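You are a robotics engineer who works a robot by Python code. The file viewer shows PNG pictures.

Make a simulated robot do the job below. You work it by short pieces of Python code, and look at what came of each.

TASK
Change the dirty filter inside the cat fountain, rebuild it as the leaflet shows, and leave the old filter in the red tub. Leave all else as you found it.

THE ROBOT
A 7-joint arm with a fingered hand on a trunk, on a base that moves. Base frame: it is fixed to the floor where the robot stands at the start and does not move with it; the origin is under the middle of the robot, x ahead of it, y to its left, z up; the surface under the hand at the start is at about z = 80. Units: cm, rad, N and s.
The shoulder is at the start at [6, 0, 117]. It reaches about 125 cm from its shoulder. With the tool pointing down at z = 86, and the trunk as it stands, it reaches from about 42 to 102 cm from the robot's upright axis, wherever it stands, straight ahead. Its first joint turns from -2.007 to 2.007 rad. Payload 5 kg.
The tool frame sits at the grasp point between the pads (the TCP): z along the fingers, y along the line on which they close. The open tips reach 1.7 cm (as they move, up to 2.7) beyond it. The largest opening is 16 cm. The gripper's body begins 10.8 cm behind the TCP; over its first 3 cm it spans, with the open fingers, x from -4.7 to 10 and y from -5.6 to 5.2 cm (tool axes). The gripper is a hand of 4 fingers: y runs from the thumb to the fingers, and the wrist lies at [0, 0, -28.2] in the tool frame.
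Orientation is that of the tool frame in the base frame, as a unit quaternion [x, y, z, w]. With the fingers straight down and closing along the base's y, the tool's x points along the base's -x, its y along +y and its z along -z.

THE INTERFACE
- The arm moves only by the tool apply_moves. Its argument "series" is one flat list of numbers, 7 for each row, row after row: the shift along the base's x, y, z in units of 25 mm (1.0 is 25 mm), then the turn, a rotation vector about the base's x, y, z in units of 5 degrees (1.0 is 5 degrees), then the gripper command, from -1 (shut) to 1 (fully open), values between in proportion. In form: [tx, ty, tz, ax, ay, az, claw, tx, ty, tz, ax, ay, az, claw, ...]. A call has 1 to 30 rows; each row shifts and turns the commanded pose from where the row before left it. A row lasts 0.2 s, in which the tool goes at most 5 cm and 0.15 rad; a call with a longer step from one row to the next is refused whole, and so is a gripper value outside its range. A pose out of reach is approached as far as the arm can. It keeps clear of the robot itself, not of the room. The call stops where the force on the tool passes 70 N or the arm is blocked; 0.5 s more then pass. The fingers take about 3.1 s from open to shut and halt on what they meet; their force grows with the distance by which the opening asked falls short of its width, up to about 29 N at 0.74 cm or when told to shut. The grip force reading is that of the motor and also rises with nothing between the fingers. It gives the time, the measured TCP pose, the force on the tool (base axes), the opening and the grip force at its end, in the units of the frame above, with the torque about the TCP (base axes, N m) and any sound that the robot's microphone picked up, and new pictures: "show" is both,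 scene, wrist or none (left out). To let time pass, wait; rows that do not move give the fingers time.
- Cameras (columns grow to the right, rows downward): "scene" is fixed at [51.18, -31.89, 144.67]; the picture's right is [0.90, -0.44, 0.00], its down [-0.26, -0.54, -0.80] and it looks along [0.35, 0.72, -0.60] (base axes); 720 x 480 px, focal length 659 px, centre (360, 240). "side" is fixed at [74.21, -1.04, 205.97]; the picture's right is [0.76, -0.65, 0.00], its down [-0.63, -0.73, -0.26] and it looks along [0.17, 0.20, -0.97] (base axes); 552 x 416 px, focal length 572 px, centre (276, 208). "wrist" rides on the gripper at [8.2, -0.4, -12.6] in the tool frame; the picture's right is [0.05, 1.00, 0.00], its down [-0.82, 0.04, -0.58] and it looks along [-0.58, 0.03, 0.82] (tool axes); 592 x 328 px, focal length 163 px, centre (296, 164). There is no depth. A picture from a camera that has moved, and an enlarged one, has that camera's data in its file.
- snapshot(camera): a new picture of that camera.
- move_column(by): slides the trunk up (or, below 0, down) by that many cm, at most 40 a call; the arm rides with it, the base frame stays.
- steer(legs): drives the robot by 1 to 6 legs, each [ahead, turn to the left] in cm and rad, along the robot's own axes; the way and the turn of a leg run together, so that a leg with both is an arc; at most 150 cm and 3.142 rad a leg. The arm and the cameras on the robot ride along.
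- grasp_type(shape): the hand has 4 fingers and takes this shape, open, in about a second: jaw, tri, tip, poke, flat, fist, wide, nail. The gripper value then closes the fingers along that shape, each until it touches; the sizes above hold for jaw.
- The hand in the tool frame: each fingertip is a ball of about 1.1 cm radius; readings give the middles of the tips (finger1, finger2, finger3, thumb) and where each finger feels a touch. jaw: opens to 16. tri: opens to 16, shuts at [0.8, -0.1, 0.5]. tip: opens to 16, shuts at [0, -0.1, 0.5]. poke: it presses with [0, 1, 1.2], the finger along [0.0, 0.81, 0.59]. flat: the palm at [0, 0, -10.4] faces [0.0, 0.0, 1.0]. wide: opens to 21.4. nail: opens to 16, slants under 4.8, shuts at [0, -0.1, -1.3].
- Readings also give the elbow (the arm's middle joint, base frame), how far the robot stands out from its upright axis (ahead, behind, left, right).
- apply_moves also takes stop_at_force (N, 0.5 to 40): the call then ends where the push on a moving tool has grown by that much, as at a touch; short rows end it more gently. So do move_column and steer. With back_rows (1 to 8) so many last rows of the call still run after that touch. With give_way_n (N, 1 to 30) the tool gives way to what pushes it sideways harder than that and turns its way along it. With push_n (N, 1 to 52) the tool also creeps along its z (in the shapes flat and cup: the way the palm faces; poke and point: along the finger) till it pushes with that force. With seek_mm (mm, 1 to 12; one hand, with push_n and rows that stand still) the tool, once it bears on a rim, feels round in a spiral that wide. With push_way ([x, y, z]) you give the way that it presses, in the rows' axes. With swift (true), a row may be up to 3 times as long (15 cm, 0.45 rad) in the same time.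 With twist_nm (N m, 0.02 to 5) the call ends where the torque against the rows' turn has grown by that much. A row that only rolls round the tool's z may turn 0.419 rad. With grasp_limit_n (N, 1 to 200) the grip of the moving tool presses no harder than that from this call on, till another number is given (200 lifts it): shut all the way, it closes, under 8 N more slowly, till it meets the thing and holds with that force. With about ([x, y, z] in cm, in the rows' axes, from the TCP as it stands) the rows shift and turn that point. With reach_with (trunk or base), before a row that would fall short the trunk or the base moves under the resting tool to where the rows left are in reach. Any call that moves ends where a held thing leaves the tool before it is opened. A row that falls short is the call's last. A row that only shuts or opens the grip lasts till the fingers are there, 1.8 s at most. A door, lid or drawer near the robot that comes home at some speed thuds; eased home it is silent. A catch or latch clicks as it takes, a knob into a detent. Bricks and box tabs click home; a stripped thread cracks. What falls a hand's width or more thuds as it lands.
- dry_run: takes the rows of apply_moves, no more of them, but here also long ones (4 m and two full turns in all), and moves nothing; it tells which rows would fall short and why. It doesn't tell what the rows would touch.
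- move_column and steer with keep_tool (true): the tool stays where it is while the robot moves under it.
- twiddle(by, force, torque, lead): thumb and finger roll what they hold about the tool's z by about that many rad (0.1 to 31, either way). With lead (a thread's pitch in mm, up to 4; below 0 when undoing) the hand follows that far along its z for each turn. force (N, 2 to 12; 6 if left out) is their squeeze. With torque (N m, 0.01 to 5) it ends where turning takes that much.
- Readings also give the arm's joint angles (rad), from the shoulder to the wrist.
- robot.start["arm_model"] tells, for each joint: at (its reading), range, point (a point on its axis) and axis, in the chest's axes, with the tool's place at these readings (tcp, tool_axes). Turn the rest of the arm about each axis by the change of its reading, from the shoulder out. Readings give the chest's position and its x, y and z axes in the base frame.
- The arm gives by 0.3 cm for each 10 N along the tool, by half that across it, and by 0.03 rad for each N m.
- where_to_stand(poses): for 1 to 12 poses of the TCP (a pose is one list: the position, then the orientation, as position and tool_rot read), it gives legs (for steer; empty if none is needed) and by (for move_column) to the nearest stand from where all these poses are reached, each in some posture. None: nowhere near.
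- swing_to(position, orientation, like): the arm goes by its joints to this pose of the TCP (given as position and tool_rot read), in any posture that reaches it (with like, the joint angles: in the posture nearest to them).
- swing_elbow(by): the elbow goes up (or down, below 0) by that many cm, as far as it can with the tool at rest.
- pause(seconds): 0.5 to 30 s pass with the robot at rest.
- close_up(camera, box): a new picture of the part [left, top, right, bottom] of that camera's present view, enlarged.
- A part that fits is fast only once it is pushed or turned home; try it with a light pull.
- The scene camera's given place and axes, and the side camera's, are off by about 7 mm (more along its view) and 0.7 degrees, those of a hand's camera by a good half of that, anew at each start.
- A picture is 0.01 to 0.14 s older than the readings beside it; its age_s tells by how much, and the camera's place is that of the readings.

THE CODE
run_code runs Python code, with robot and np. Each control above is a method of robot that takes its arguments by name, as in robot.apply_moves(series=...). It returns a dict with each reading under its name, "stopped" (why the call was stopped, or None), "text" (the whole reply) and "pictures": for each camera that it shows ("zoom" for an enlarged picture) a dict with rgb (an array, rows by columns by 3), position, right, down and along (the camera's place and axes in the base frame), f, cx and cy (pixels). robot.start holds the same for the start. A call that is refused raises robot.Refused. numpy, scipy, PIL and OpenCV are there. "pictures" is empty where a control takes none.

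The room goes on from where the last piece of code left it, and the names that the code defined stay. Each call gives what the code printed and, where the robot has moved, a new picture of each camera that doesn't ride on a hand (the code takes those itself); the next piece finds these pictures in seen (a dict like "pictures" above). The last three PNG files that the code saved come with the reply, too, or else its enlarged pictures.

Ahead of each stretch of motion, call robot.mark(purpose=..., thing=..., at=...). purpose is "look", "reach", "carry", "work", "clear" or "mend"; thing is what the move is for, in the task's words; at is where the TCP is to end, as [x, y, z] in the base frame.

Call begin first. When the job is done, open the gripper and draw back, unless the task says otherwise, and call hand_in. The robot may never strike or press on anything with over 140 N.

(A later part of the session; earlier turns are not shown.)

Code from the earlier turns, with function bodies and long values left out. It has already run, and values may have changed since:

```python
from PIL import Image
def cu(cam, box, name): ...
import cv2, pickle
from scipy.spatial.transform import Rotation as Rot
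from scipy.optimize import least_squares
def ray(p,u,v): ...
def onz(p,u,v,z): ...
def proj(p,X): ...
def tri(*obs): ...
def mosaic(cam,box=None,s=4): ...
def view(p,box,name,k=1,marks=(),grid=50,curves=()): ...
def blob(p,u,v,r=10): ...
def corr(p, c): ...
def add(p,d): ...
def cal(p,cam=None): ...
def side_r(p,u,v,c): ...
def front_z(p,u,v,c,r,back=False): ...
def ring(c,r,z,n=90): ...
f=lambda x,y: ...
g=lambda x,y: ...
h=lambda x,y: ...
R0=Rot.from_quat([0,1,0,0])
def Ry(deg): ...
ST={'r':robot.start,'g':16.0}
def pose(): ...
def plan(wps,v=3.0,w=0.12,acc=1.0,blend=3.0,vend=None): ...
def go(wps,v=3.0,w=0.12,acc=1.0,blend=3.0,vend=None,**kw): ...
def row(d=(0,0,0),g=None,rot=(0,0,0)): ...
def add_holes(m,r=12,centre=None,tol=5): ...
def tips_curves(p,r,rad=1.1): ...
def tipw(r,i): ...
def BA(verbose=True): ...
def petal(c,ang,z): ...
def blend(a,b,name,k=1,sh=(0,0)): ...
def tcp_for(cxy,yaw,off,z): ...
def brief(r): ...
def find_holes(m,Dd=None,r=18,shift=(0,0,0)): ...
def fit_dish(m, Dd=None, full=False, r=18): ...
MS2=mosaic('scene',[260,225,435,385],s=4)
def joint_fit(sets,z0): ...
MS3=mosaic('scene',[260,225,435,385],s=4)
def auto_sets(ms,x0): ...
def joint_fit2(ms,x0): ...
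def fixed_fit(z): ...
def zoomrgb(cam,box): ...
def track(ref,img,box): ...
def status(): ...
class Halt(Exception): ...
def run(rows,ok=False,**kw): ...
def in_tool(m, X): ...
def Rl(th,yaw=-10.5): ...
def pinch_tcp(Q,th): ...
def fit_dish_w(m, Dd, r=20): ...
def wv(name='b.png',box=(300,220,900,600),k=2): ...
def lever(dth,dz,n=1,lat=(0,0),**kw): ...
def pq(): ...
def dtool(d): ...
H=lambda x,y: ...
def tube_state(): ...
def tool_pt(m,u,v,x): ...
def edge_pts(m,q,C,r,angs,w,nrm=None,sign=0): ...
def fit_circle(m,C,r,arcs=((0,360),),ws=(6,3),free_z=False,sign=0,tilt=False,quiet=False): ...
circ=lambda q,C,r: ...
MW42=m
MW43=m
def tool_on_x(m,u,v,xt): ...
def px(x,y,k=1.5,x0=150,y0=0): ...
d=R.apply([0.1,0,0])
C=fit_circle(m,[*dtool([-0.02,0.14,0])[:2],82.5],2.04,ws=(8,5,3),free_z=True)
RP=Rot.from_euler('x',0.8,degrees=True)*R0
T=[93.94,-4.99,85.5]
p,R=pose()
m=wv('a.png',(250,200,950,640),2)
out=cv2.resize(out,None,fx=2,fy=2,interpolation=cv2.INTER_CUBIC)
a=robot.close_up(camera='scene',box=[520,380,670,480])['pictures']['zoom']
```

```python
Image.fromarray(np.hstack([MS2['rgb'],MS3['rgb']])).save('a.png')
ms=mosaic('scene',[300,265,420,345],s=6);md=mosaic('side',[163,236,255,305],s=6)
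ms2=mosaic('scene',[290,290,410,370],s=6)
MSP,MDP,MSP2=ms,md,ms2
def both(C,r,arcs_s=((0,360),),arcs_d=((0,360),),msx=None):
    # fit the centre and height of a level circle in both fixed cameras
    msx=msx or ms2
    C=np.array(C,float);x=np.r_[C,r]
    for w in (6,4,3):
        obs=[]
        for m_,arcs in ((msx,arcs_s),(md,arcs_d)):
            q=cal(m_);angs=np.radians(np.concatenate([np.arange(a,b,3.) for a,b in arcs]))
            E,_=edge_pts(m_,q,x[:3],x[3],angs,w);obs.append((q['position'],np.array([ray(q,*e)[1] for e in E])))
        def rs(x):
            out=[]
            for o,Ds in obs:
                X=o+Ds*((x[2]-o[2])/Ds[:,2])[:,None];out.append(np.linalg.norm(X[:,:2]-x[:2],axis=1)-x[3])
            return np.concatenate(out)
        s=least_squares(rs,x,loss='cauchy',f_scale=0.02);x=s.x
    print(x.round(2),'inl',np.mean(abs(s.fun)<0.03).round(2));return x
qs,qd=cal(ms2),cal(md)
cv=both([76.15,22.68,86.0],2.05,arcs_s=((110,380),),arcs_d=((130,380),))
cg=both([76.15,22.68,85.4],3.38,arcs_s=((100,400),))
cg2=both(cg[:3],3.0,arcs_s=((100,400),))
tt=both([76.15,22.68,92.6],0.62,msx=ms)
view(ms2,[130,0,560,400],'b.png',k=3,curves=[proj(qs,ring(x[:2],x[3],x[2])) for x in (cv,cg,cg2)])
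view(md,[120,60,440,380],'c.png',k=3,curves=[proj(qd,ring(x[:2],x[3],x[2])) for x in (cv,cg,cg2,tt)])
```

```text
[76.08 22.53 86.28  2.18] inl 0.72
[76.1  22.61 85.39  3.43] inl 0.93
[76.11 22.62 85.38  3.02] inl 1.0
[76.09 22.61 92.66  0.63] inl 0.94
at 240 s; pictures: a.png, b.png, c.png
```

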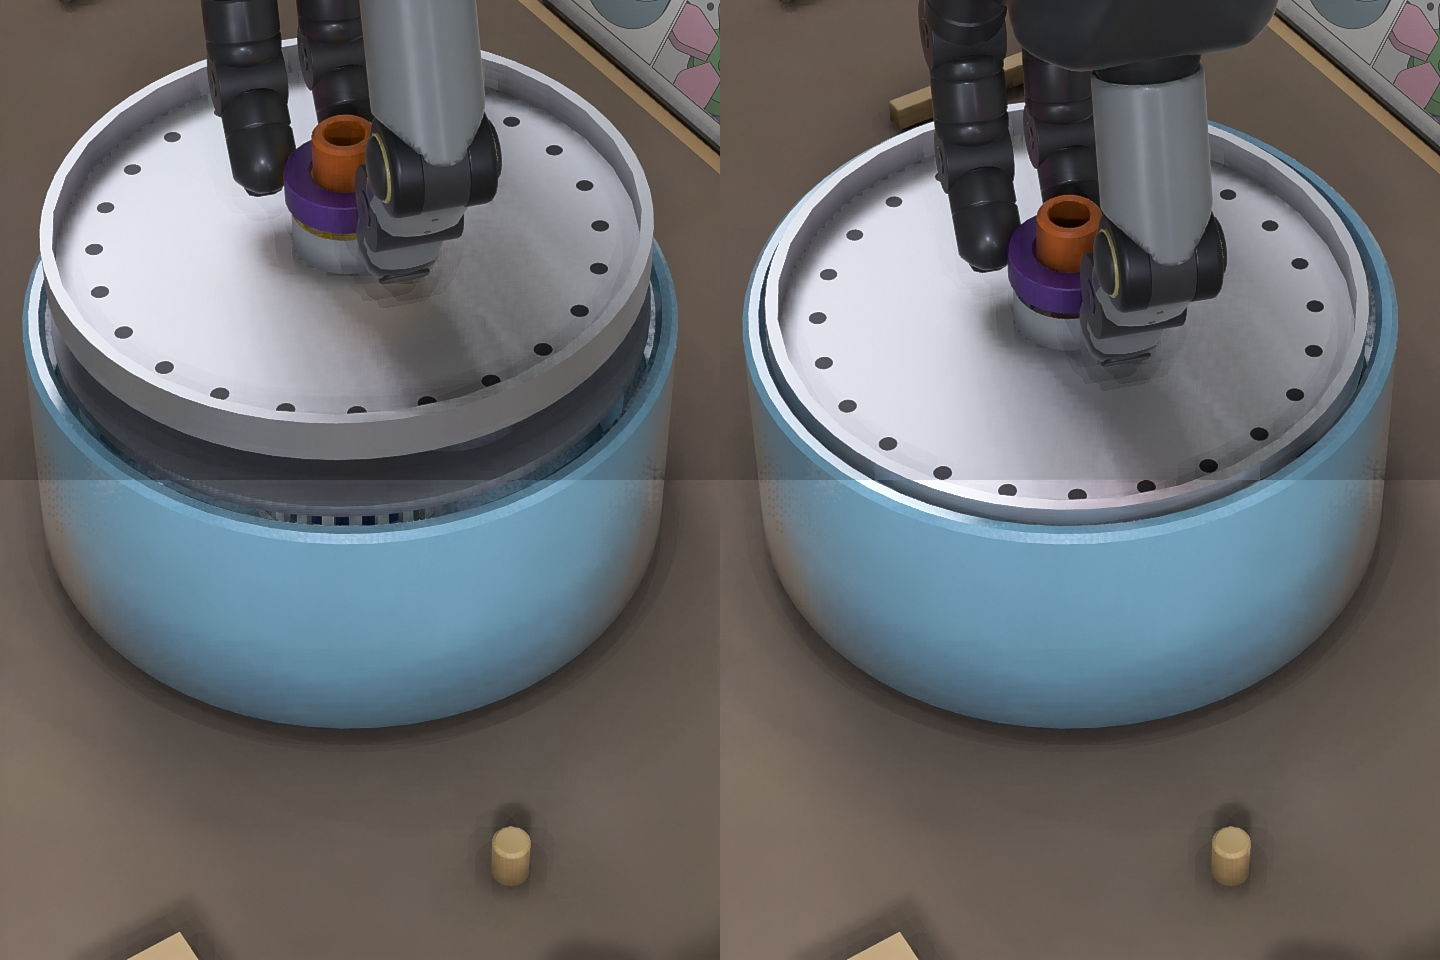

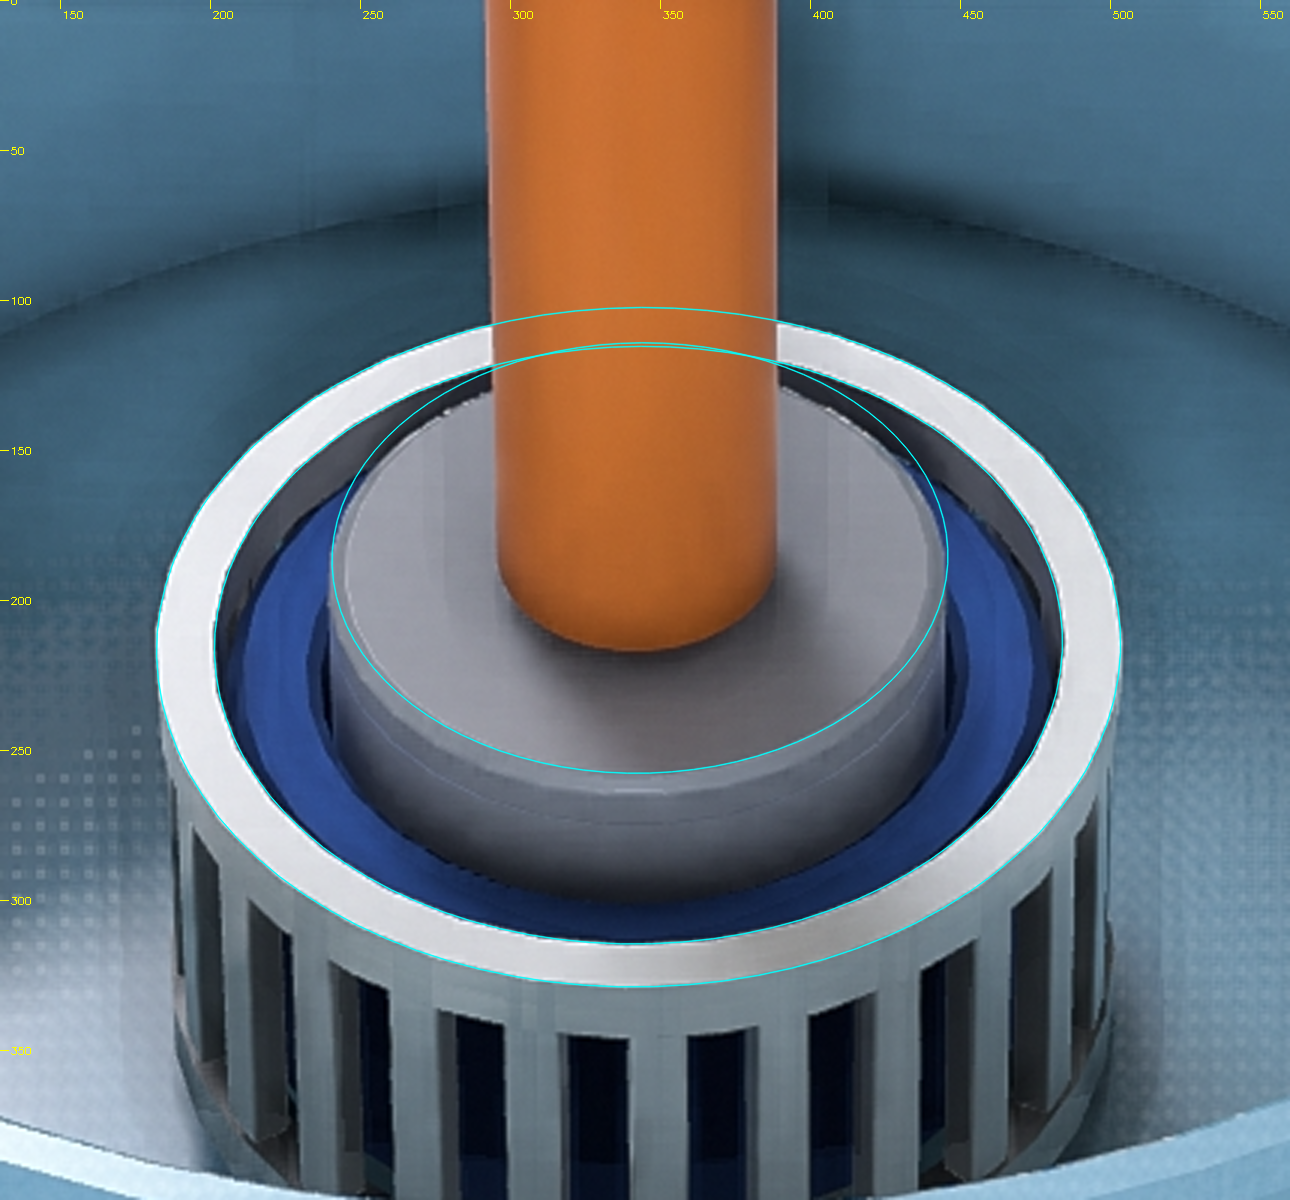

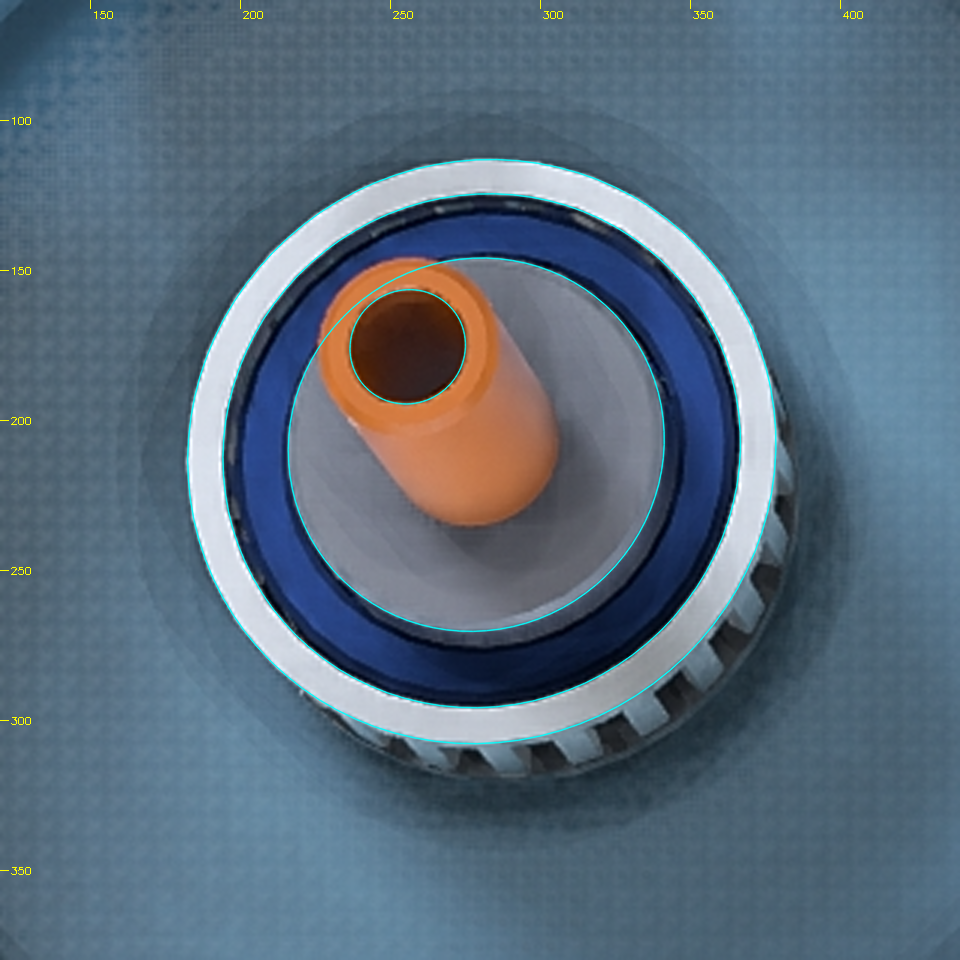

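```python
p,R=pose()
robot.mark(purpose='clear',thing='fresh filter',at=[float(p[0]),float(p[1]),89.0])
run([row(g=4.4),row((0,0,0.1),g=5.0)],ok=True)
go([([p[0],p[1],87.5],0,6.0),([p[0]-1.5,p[1]+1.0,90.5],0,7.5)],v=2.0,blend=1.5)
robot.mark(purpose='mend',thing='pump cover',at=[76.05,22.55,88.0])
brief(robot.grasp_type(shape='jaw'));ST['g']=16
go([([87,5,97.5],0,12),([76.05,22.55,98.0],0,4.5),([76.05,22.55,93.3],0,3.2)],v=3.0,blend=4,vend=0.7)
print(ST['r']['fingertips'],ST['r'].get('touch'))
m=wv('a.png',(250,200,950,640),2);MW50=m
C=fit_circle(m,[76.15,22.68,92.6],0.63,ws=(12,6,3))
C2=fit_circle(m,[76.15,22.68,85.3],3.43,arcs=((100,260),),ws=(8,5,3))
```

```text
t 241.0 stop  pos [93.91, -4.89, 84.47] rot [ 0.57 -0.11  0.11] F [0.1, -0.9, 0.2] T [0.03, 0.01, 0.03] gap 4.5 gf 0.1
t 242.7 stop  pos [92.37, -4.07, 90.58] rot [0.11 0.11 0.11] F [0.0, 0.0, -0.4] T [-0.03, 0.0, 0.04] gap 7.38 gf 0.2
t 243.6 stop  pos [92.39, -4.07, 90.54] rot [0.11 0.11 0.11] F [0.6, -0.4, -1.0] T [0.02, -0.02, 0.0] gap 15.83 gf 0.0
t 247.5 stop  pos [76.13, 22.55, 93.28] rot [0.11 0.11 0.11] F [-0.2, 0.4, 0.2] T [-0.03, -0.01, 0.04] gap 3.35 gf 3.9
[[3.01, 2.57, 0.6], [0.0, 2.73, 0.58], [-3.03, 2.72, 0.59], [0.02, -2.83, 0.37]] None
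   circle [76.1  22.68 92.6 ] inl 0.97  ('tool', array([-0.04,  0.12,  0.6 ]))
   circle [76.15 22.73 85.3 ] inl 0.8  ('tool', array([-0.09,  0.16,  7.9 ]))
at 248 s; pictures: scene, side, a.png
```

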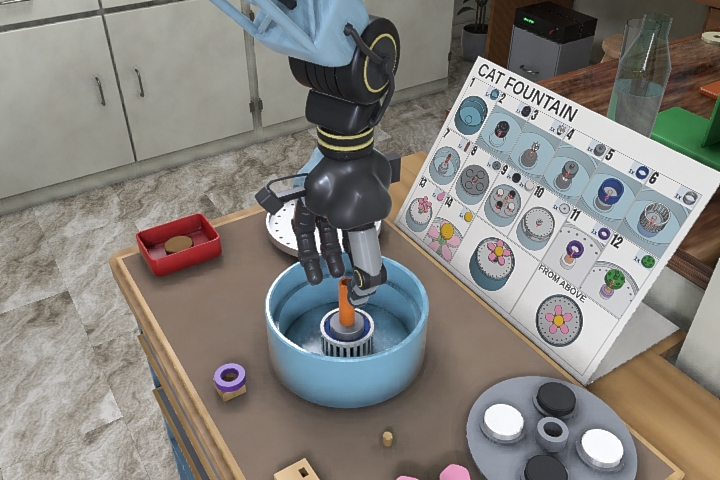

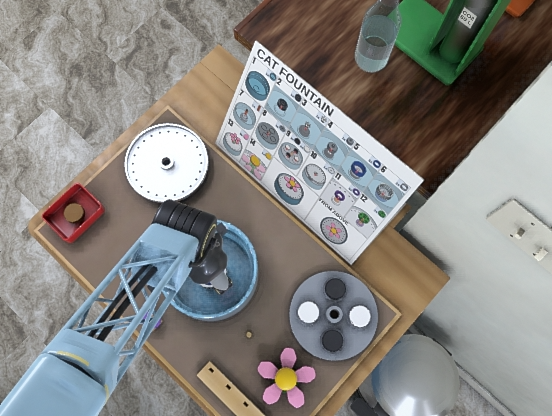

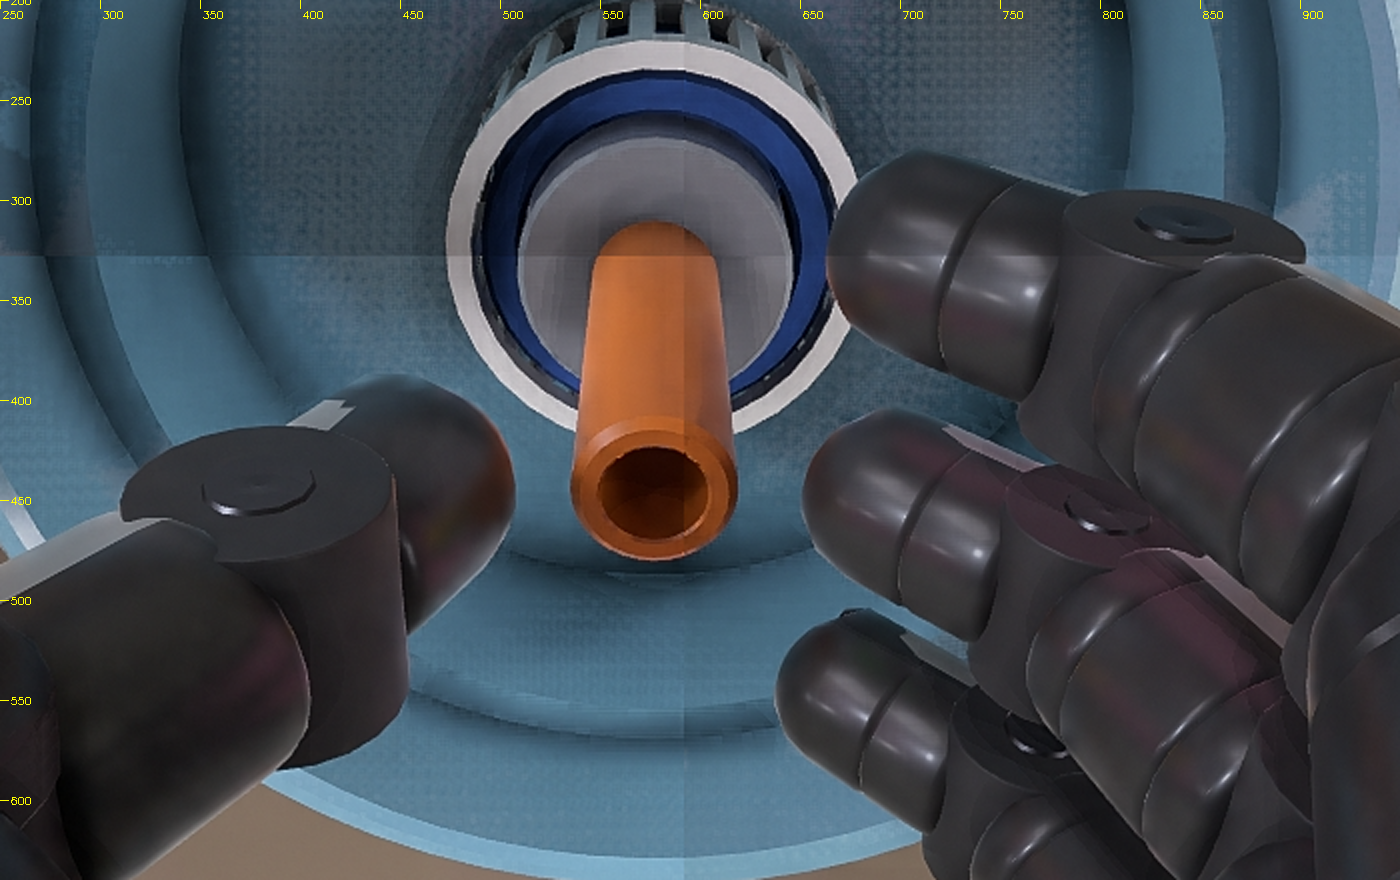

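```python
p,R=pose()
SPB=[300,268,405,338]
P0=zoomrgb('scene',SPB)
go([([p[0]-0.03,p[1],88.6],0,2.2)],v=1.5)
go([([p[0]-0.03,p[1],87.5],0,2.0)],v=0.3,stop_at_force=3)
print(ST['r']['fingertips'],ST['r'].get('touch'))
m=wv('a.png',(250,200,950,640),2);MW51=m
P1=zoomrgb('scene',SPB);Image.fromarray(cv2.resize(P1,None,fx=2,fy=2,interpolation=cv2.INTER_CUBIC)).save('b.png')
```

```text
t 249.0 stop  pos [76.06, 22.68, 88.59] rot [-0.23 -0.34 -0.46] F [1.2, -0.2, 0.5] T [-0.02, -0.01, -0.01] gap 2.34 gf 0.1
t 250.7 stop stopped in row 4: the force on the tool changed by as much as was aske pos [76.16, 22.48, 87.75] rot [0.11 0.23 0.11] F [0.7, 0.9, 2.5] T [0.05, -0.03, 0.01] gap 2.01 gf 0.1
    {'touch': [None, [-0.13, 1.65, 1.66], None, None], 'heard': 'snap'}
[[3.02, 2.15, 0.58], [-0.04, 2.12, 0.72], [-3.01, 2.19, 0.68], [-0.05, -2.26, 0.35]] [None, [-0.13, 1.65, 1.66], None, None]
at 251 s; pictures: scene, side, a.png, b.png
```

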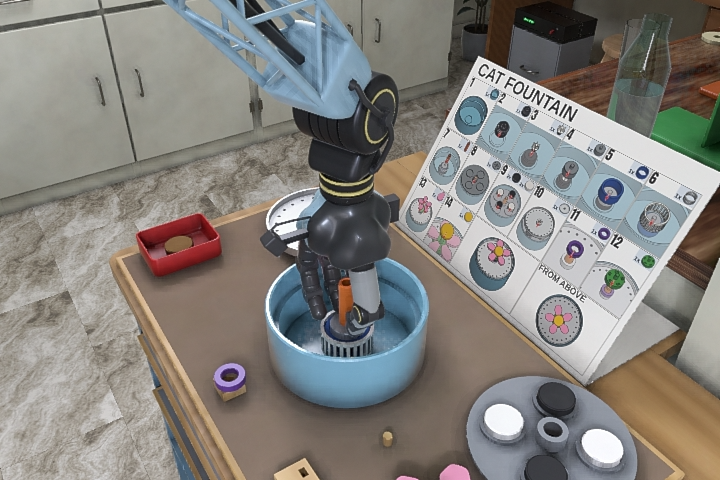

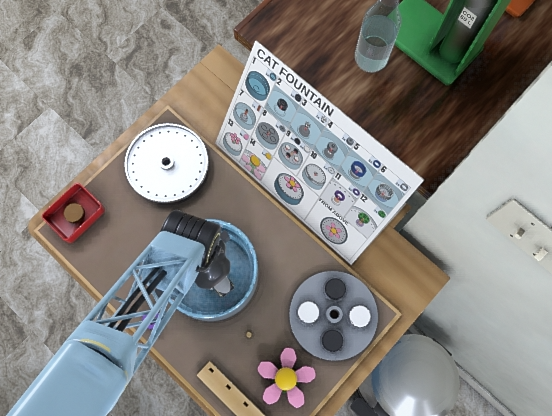

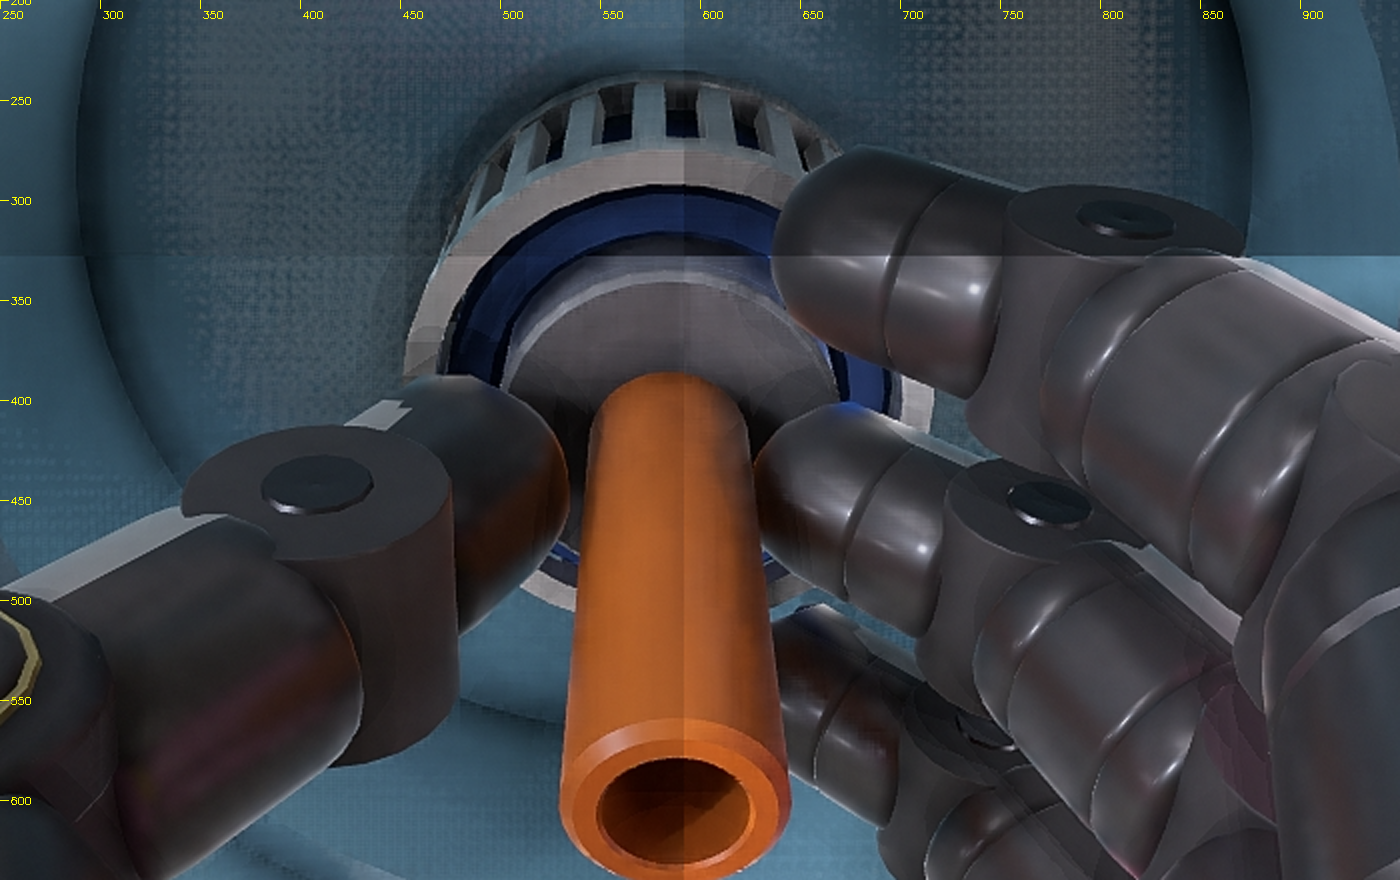

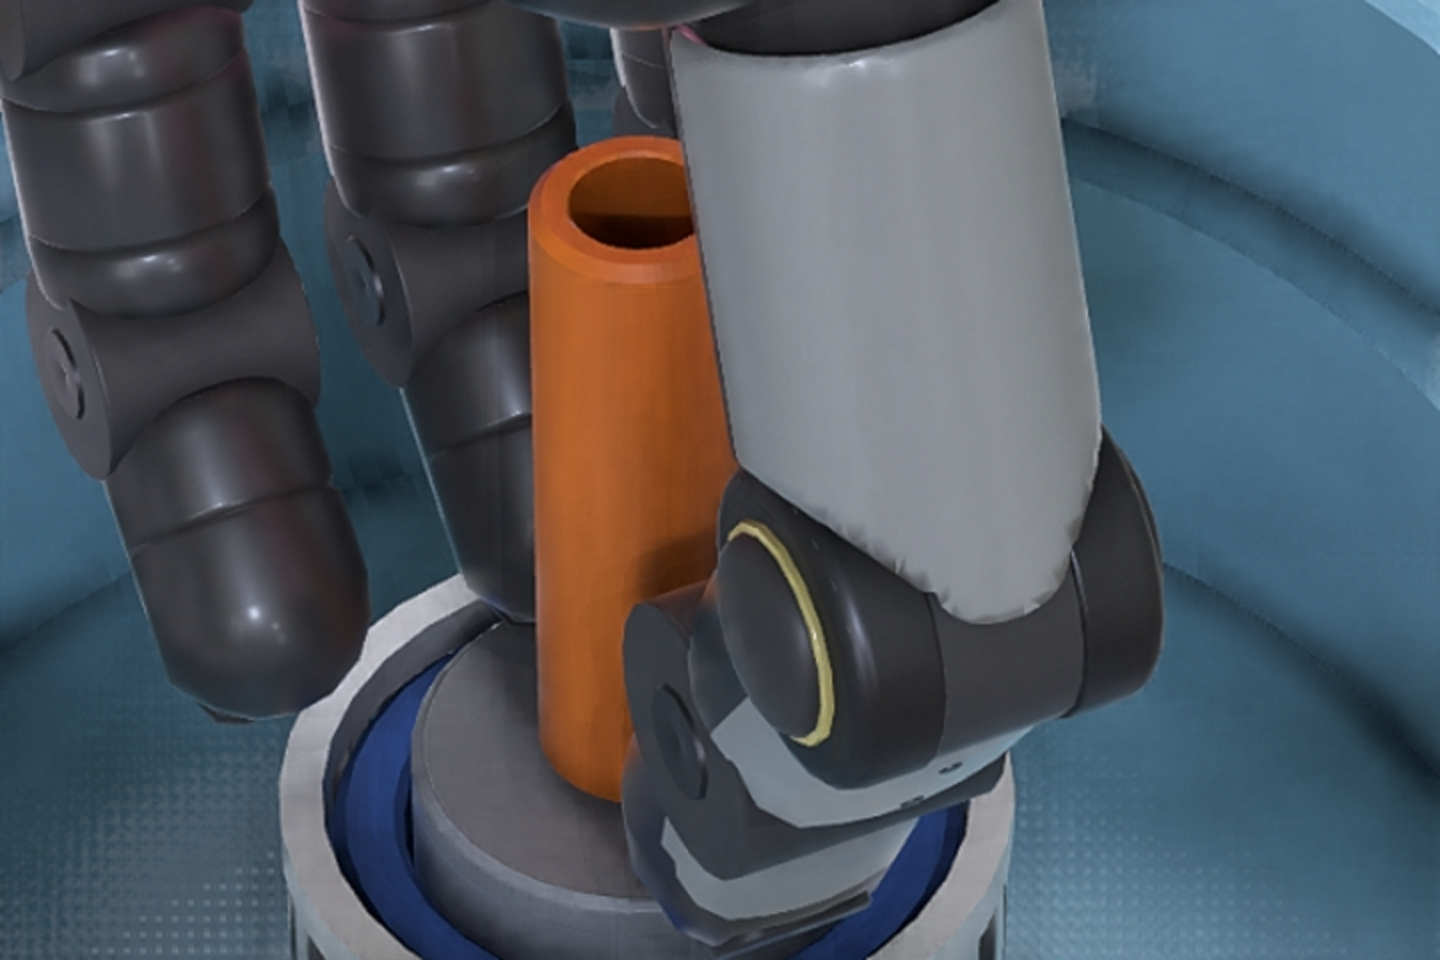

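```python
p,R=pose()
robot.mark(purpose='mend',thing='pump cover',at=[float(p[0]),float(p[1]),88.5])
run([row((0,0.05,0.2),g=1.7),row((0,0,0.1),g=1.2),row(g=1.2),row(g=1.2)],ok=True,grasp_limit_n=3)
print(ST['r']['fingertips'],ST['r'].get('touch'))
P2=zoomrgb('scene',SPB)
run([row((0,0,0.08))]*7,ok=True,stop_at_force=2.0)
print(ST['r']['fingertips'],ST['r'].get('touch'))
P3=zoomrgb('scene',SPB)
box=(262,62,335,140)
print('tube vs before',track(P0,P2,box),track(P0,P3,box))
Image.fromarray(np.hstack([P2,P3])).save('a.png')
```

```text
t 251.5 stop  pos [76.13, 22.45, 88.14] rot [-0.11  0.23  0.11] F [-0.6, -1.5, -0.3] T [0.01, -0.02, 0.03] gap 1.87 gf 2.5
    {'mean force': [-0.3, -0.41, 0.09], 'touch': [None, [0.07, 1.14, 0.62], None, [0.04, -0.94, 0.35]]}
[[2.99, 1.93, 0.61], [-0.02, 2.03, 0.58], [-3.0, 1.9, 0.59], [0.02, -2.09, 0.4]] [None, [0.07, 1.14, 0.62], None, [0.04, -0.94, 0.35]]
t 253.2 stop  pos [76.18, 22.57, 88.5] rot [0.   0.23 0.11] F [0.3, -0.3, -1.0] T [-0.01, 0.0, 0.0] gap 1.86 gf 3.3
    {'touch': [None, [0.08, 1.01, 0.53], None, [-0.12, -1.05, 0.37]]}
[[2.99, 1.93, 0.61], [-0.02, 2.03, 0.58], [-3.0, 1.9, 0.59], [0.02, -2.09, 0.4]] [None, [0.08, 1.01, 0.53], None, [-0.12, -1.05, 0.37]]
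tube vs before (np.float64(0.21), np.float64(-0.18), 0.68) (np.float64(0.26), np.float64(-0.22), 0.68)
at 253 s; pictures: scene, side, a.png
```

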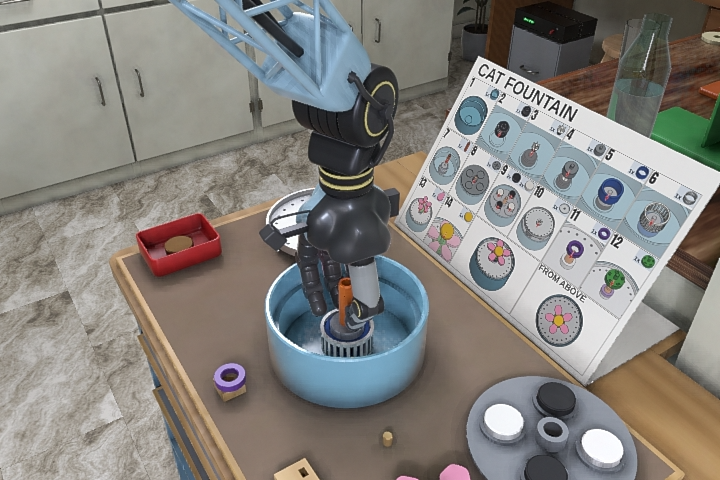

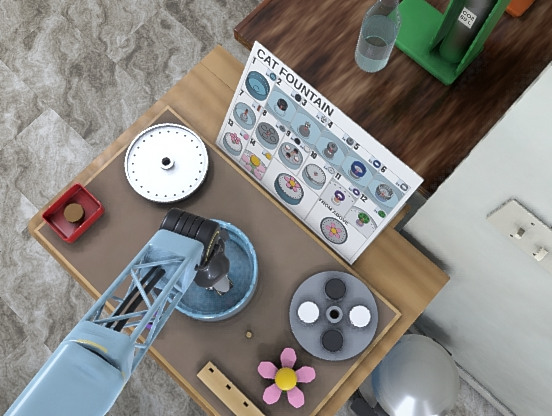

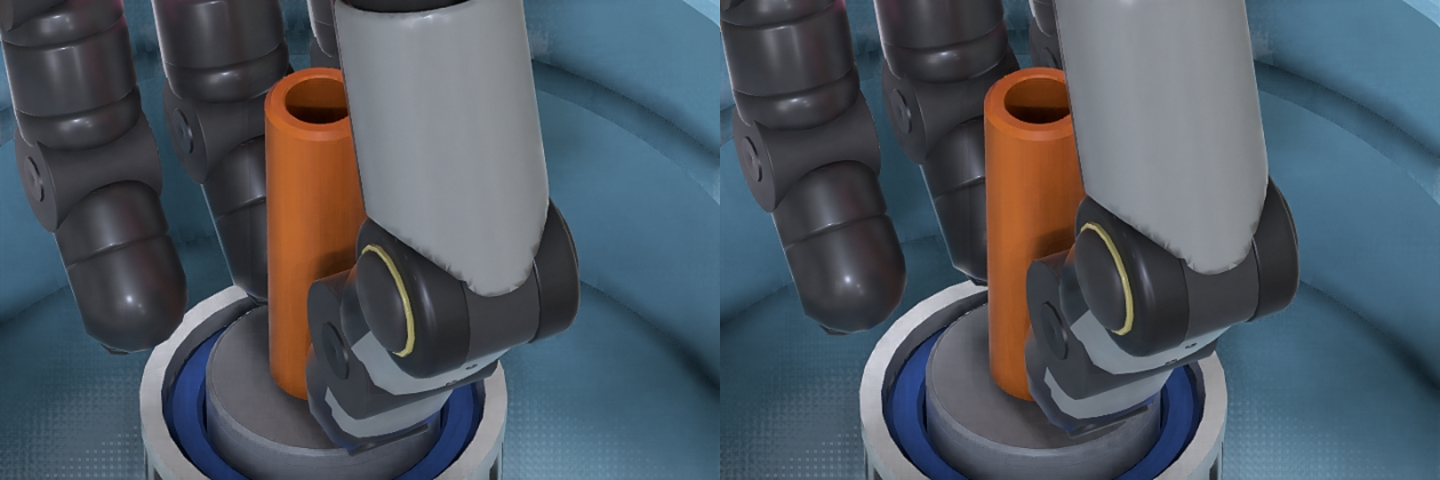

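```python
run([row(g=1.1),row((0,0,0.1),g=1.1),row((0,0,0.1),g=1.1),row((0,0,0.1),g=1.1),row((0,0,0.1),g=1.1),row(g=1.1),row(g=1.1),row(g=1.1)],ok=True,grasp_limit_n=5.5)
print(ST['r']['fingertips'],ST['r'].get('touch'))
P4=zoomrgb('scene',SPB)
box=(268,64,330,140)
print('tube',track(P2,P3,box),track(P2,P4,box),'cover',track(P2,P4,(195,340,280,460)),'cage',track(P2,P4,(135,360,190,470)))
Image.fromarray(np.hstack([P0,P4])).save('a.png')
```

```text
t 254.9 stop  pos [76.16, 22.59, 88.76] rot [0.   0.23 0.11] F [-0.3, -2.3, -5.3] T [0.02, 0.01, 0.0] gap 1.36 gf 5.2
    {'mean force': [0.27, -2.8, -4.84], 'touch': [None, [0.07, 0.98, 0.65], None, [-0.2, -1.06, 0.37]]}
[[2.93, 1.58, 0.59], [0.04, 1.91, 0.74], [-2.98, 1.36, 0.57], [-0.01, -2.04, 0.39]] [None, [0.07, 0.98, 0.65], None, [-0.2, -1.06, 0.37]]
tube (np.float64(-0.01), np.float64(0.0), 0.98) (np.float64(-0.02), np.float64(0.02), 0.98) cover (np.float64(-0.0), np.float64(0.01), 0.96) cage (np.float64(0.0), np.float64(0.0), 0.98)
at 255 s; pictures: scene, side, a.png
```

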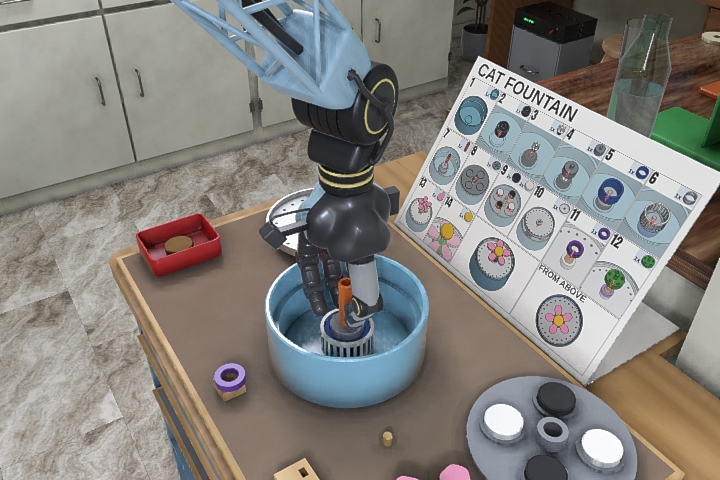

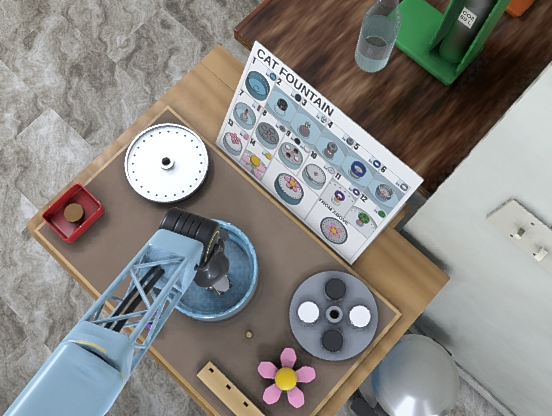

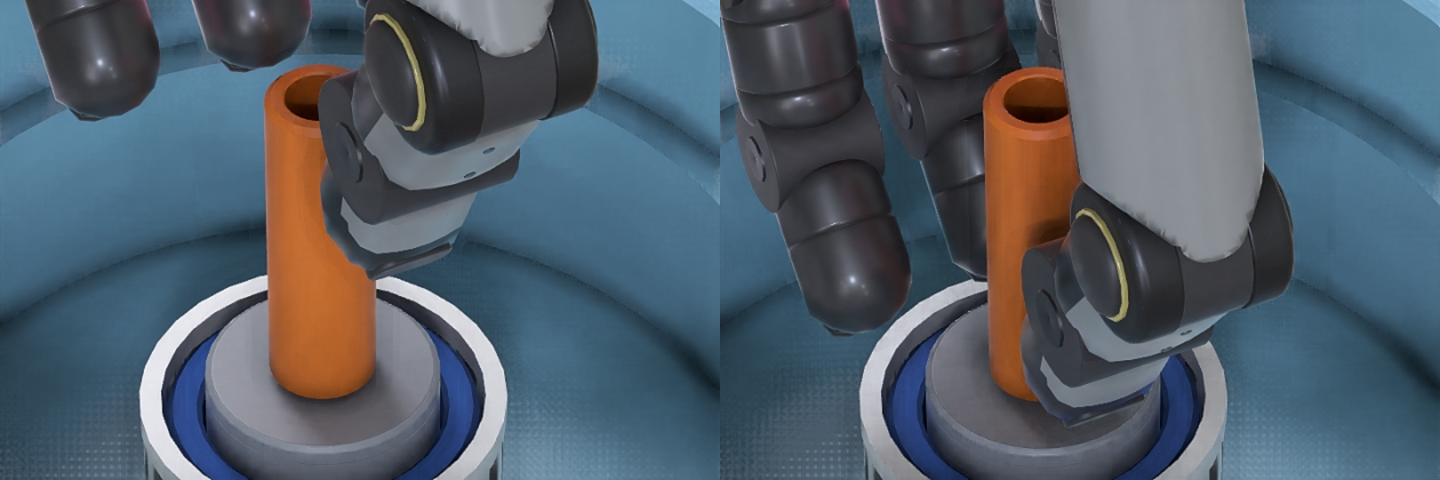

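```python
md=mosaic('side',[285,268,380,362],s=5);ms2=mosaic('scene',[480,380,630,480],s=5)
SL=both([90.25,-1.0,84.25],1.05,msx=ms2)
p,R=pose()
robot.mark(purpose='clear',thing='pump cover',at=[float(p[0]),float(p[1]),96.5])
run([row((0,0,-0.1),g=2.2),row(g=3.0)],ok=True)
go([([76.1,22.55,95.5],0,4.5),([77.5,20.0,97.5],0,6.0)],v=2.5,blend=1.5)
T=np.array([SL[0]-0.05,SL[1]-0.08,86.6])
robot.mark(purpose='reach',thing='filter tray',at=[float(T[0]),float(T[1]),84.3])
brief(robot.grasp_type(shape='tip'));ST['g']=16
go([([T[0]-1,T[1]+2,96.5],0,9.0),([T[0],T[1],91],0,5.5),(T,0,4.4)],v=3.0,blend=5,vend=0.7)
m=wv('a.png',(250,200,950,640),2);MW52=m
C=fit_circle(m,[*dtool([-0.1,0.13,0])[:2],84.25],1.05,ws=(12,6,3))
print(ST['r']['fingertips'])
```

```text
[90.29 -1.01 84.2   1.04] inl 1.0
t 256.3 stop  pos [76.13, 22.69, 89.08] rot [0.   0.23 0.11] F [0.4, 0.4, 0.6] T [0.01, -0.01, 0.0] gap 3.17 gf 0.2
t 258.2 stop  pos [77.45, 19.97, 97.36] rot [0.11 0.11 0.11] F [0.6, -0.3, -1.0] T [-0.04, -0.01, -0.02] gap 5.67 gf 0.0
t 259.1 stop  pos [77.47, 19.95, 97.37] rot [0.11 0.11 0.11] F [0.9, -0.2, -0.1] T [0.0, 0.0, 0.01] gap 15.95 gf 0.0
t 262.8 stop  pos [90.24, -1.24, 86.61] rot [ 0.   -0.23 -0.34] F [-0.3, -0.8, 0.6] T [0.0, 0.04, 0.0] gap 4.46 gf 0.0
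   circle [90.23 -0.95 84.25] inl 0.78  ('tool', array([-0.01,  0.24,  2.25]))
[[3.01, 12.31, -1.29], [0.06, 3.06, 0.63], [-3.0, 12.16, -1.29], [-0.02, -3.57, 0.37]]
at 263 s; pictures: scene, side, a.png
```

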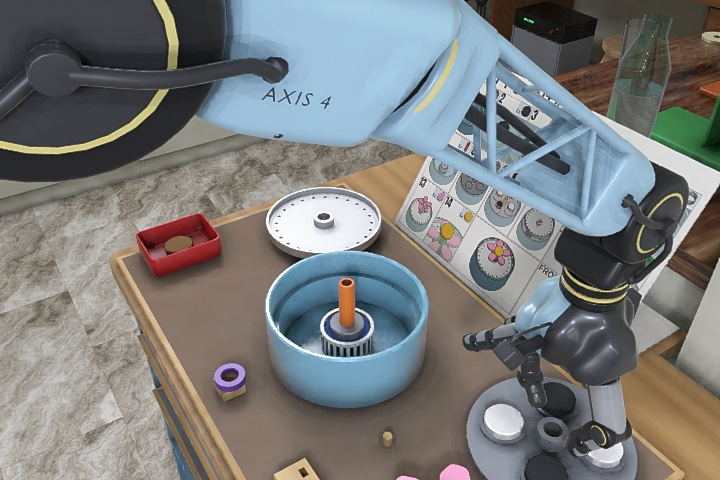

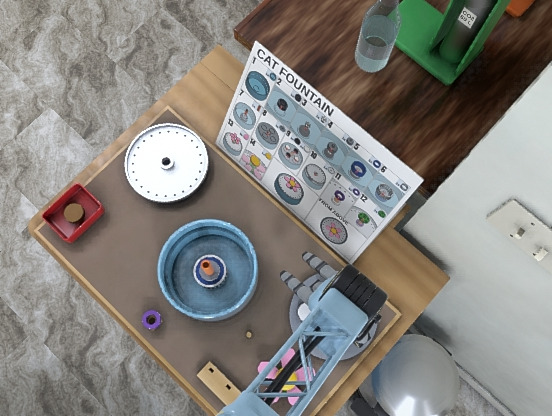

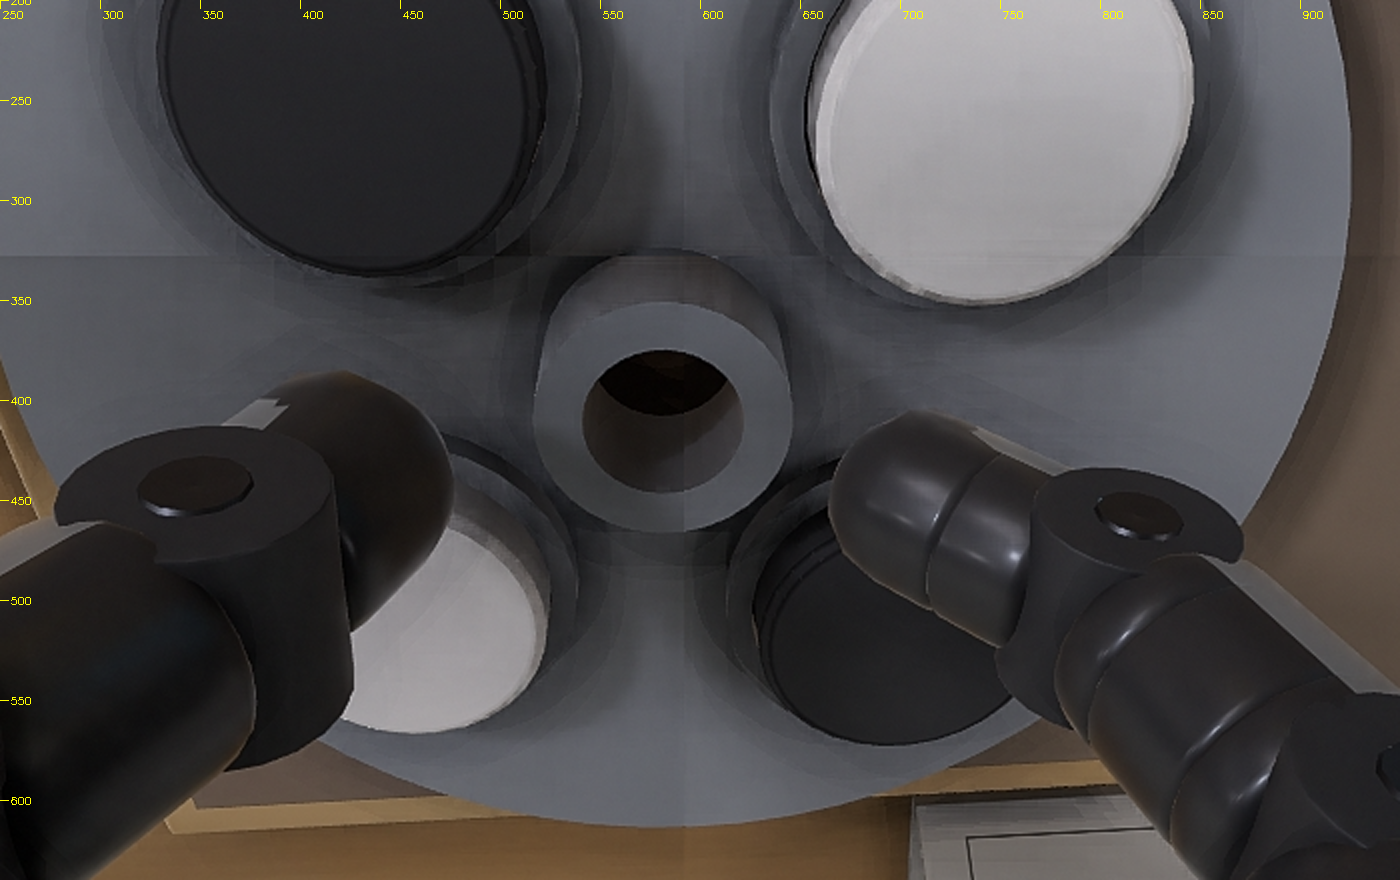

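```python
t=dtool([0.04,0.10,2.17])
go([(t,0,4.2)],v=0.7,stop_at_force=2.5)
print(ST['r']['fingertips'],ST['r'].get('touch'))
run([row(g=3.7),row(g=3.05)]+[row(g=3.05)]*3,ok=True,grasp_limit_n=11)
print(ST['r']['fingertips'],ST['r'].get('touch'))
m=wv('a.png',(250,200,950,640),2);MW53=m
C=fit_circle(m,[*dtool([-0.1,0.13,0])[:2],84.25],1.05,ws=(8,5,3))
```

```text
t 264.2 stop  pos [90.16, -1.14, 84.43] rot [ 0.   -0.34  0.11] F [-0.5, -0.4, 0.4] T [0.03, -0.01, -0.03] gap 4.21 gf 0.1
[[3.04, 12.22, -1.35], [0.04, 3.08, 0.59], [-2.95, 12.3, -1.35], [0.01, -3.32, 0.44]] None
t 266.3 stop  pos [90.16, -1.15, 84.41] rot [ 0.   -0.23  0.11] F [-0.3, -1.2, -1.2] T [0.04, 0.0, -0.01] gap 3.22 gf 6.1
    {'mean force': [0.09, 0.17, -0.14], 'touch': [None, [-0.11, 1.58, 0.59], None, [-0.06, -1.81, 0.23]]}
[[2.99, 9.97, 0.26], [0.04, 2.4, 0.65], [-3.01, 10.33, 0.24], [-0.02, -2.8, 0.31]] [None, [-0.11, 1.58, 0.59], None, [-0.06, -1.81, 0.23]]
   circle [90.21 -1.23 84.25] inl 0.97  ('tool', array([-0.03,  0.09,  0.1 ]))
at 266 s; pictures: scene, side, a.png
```

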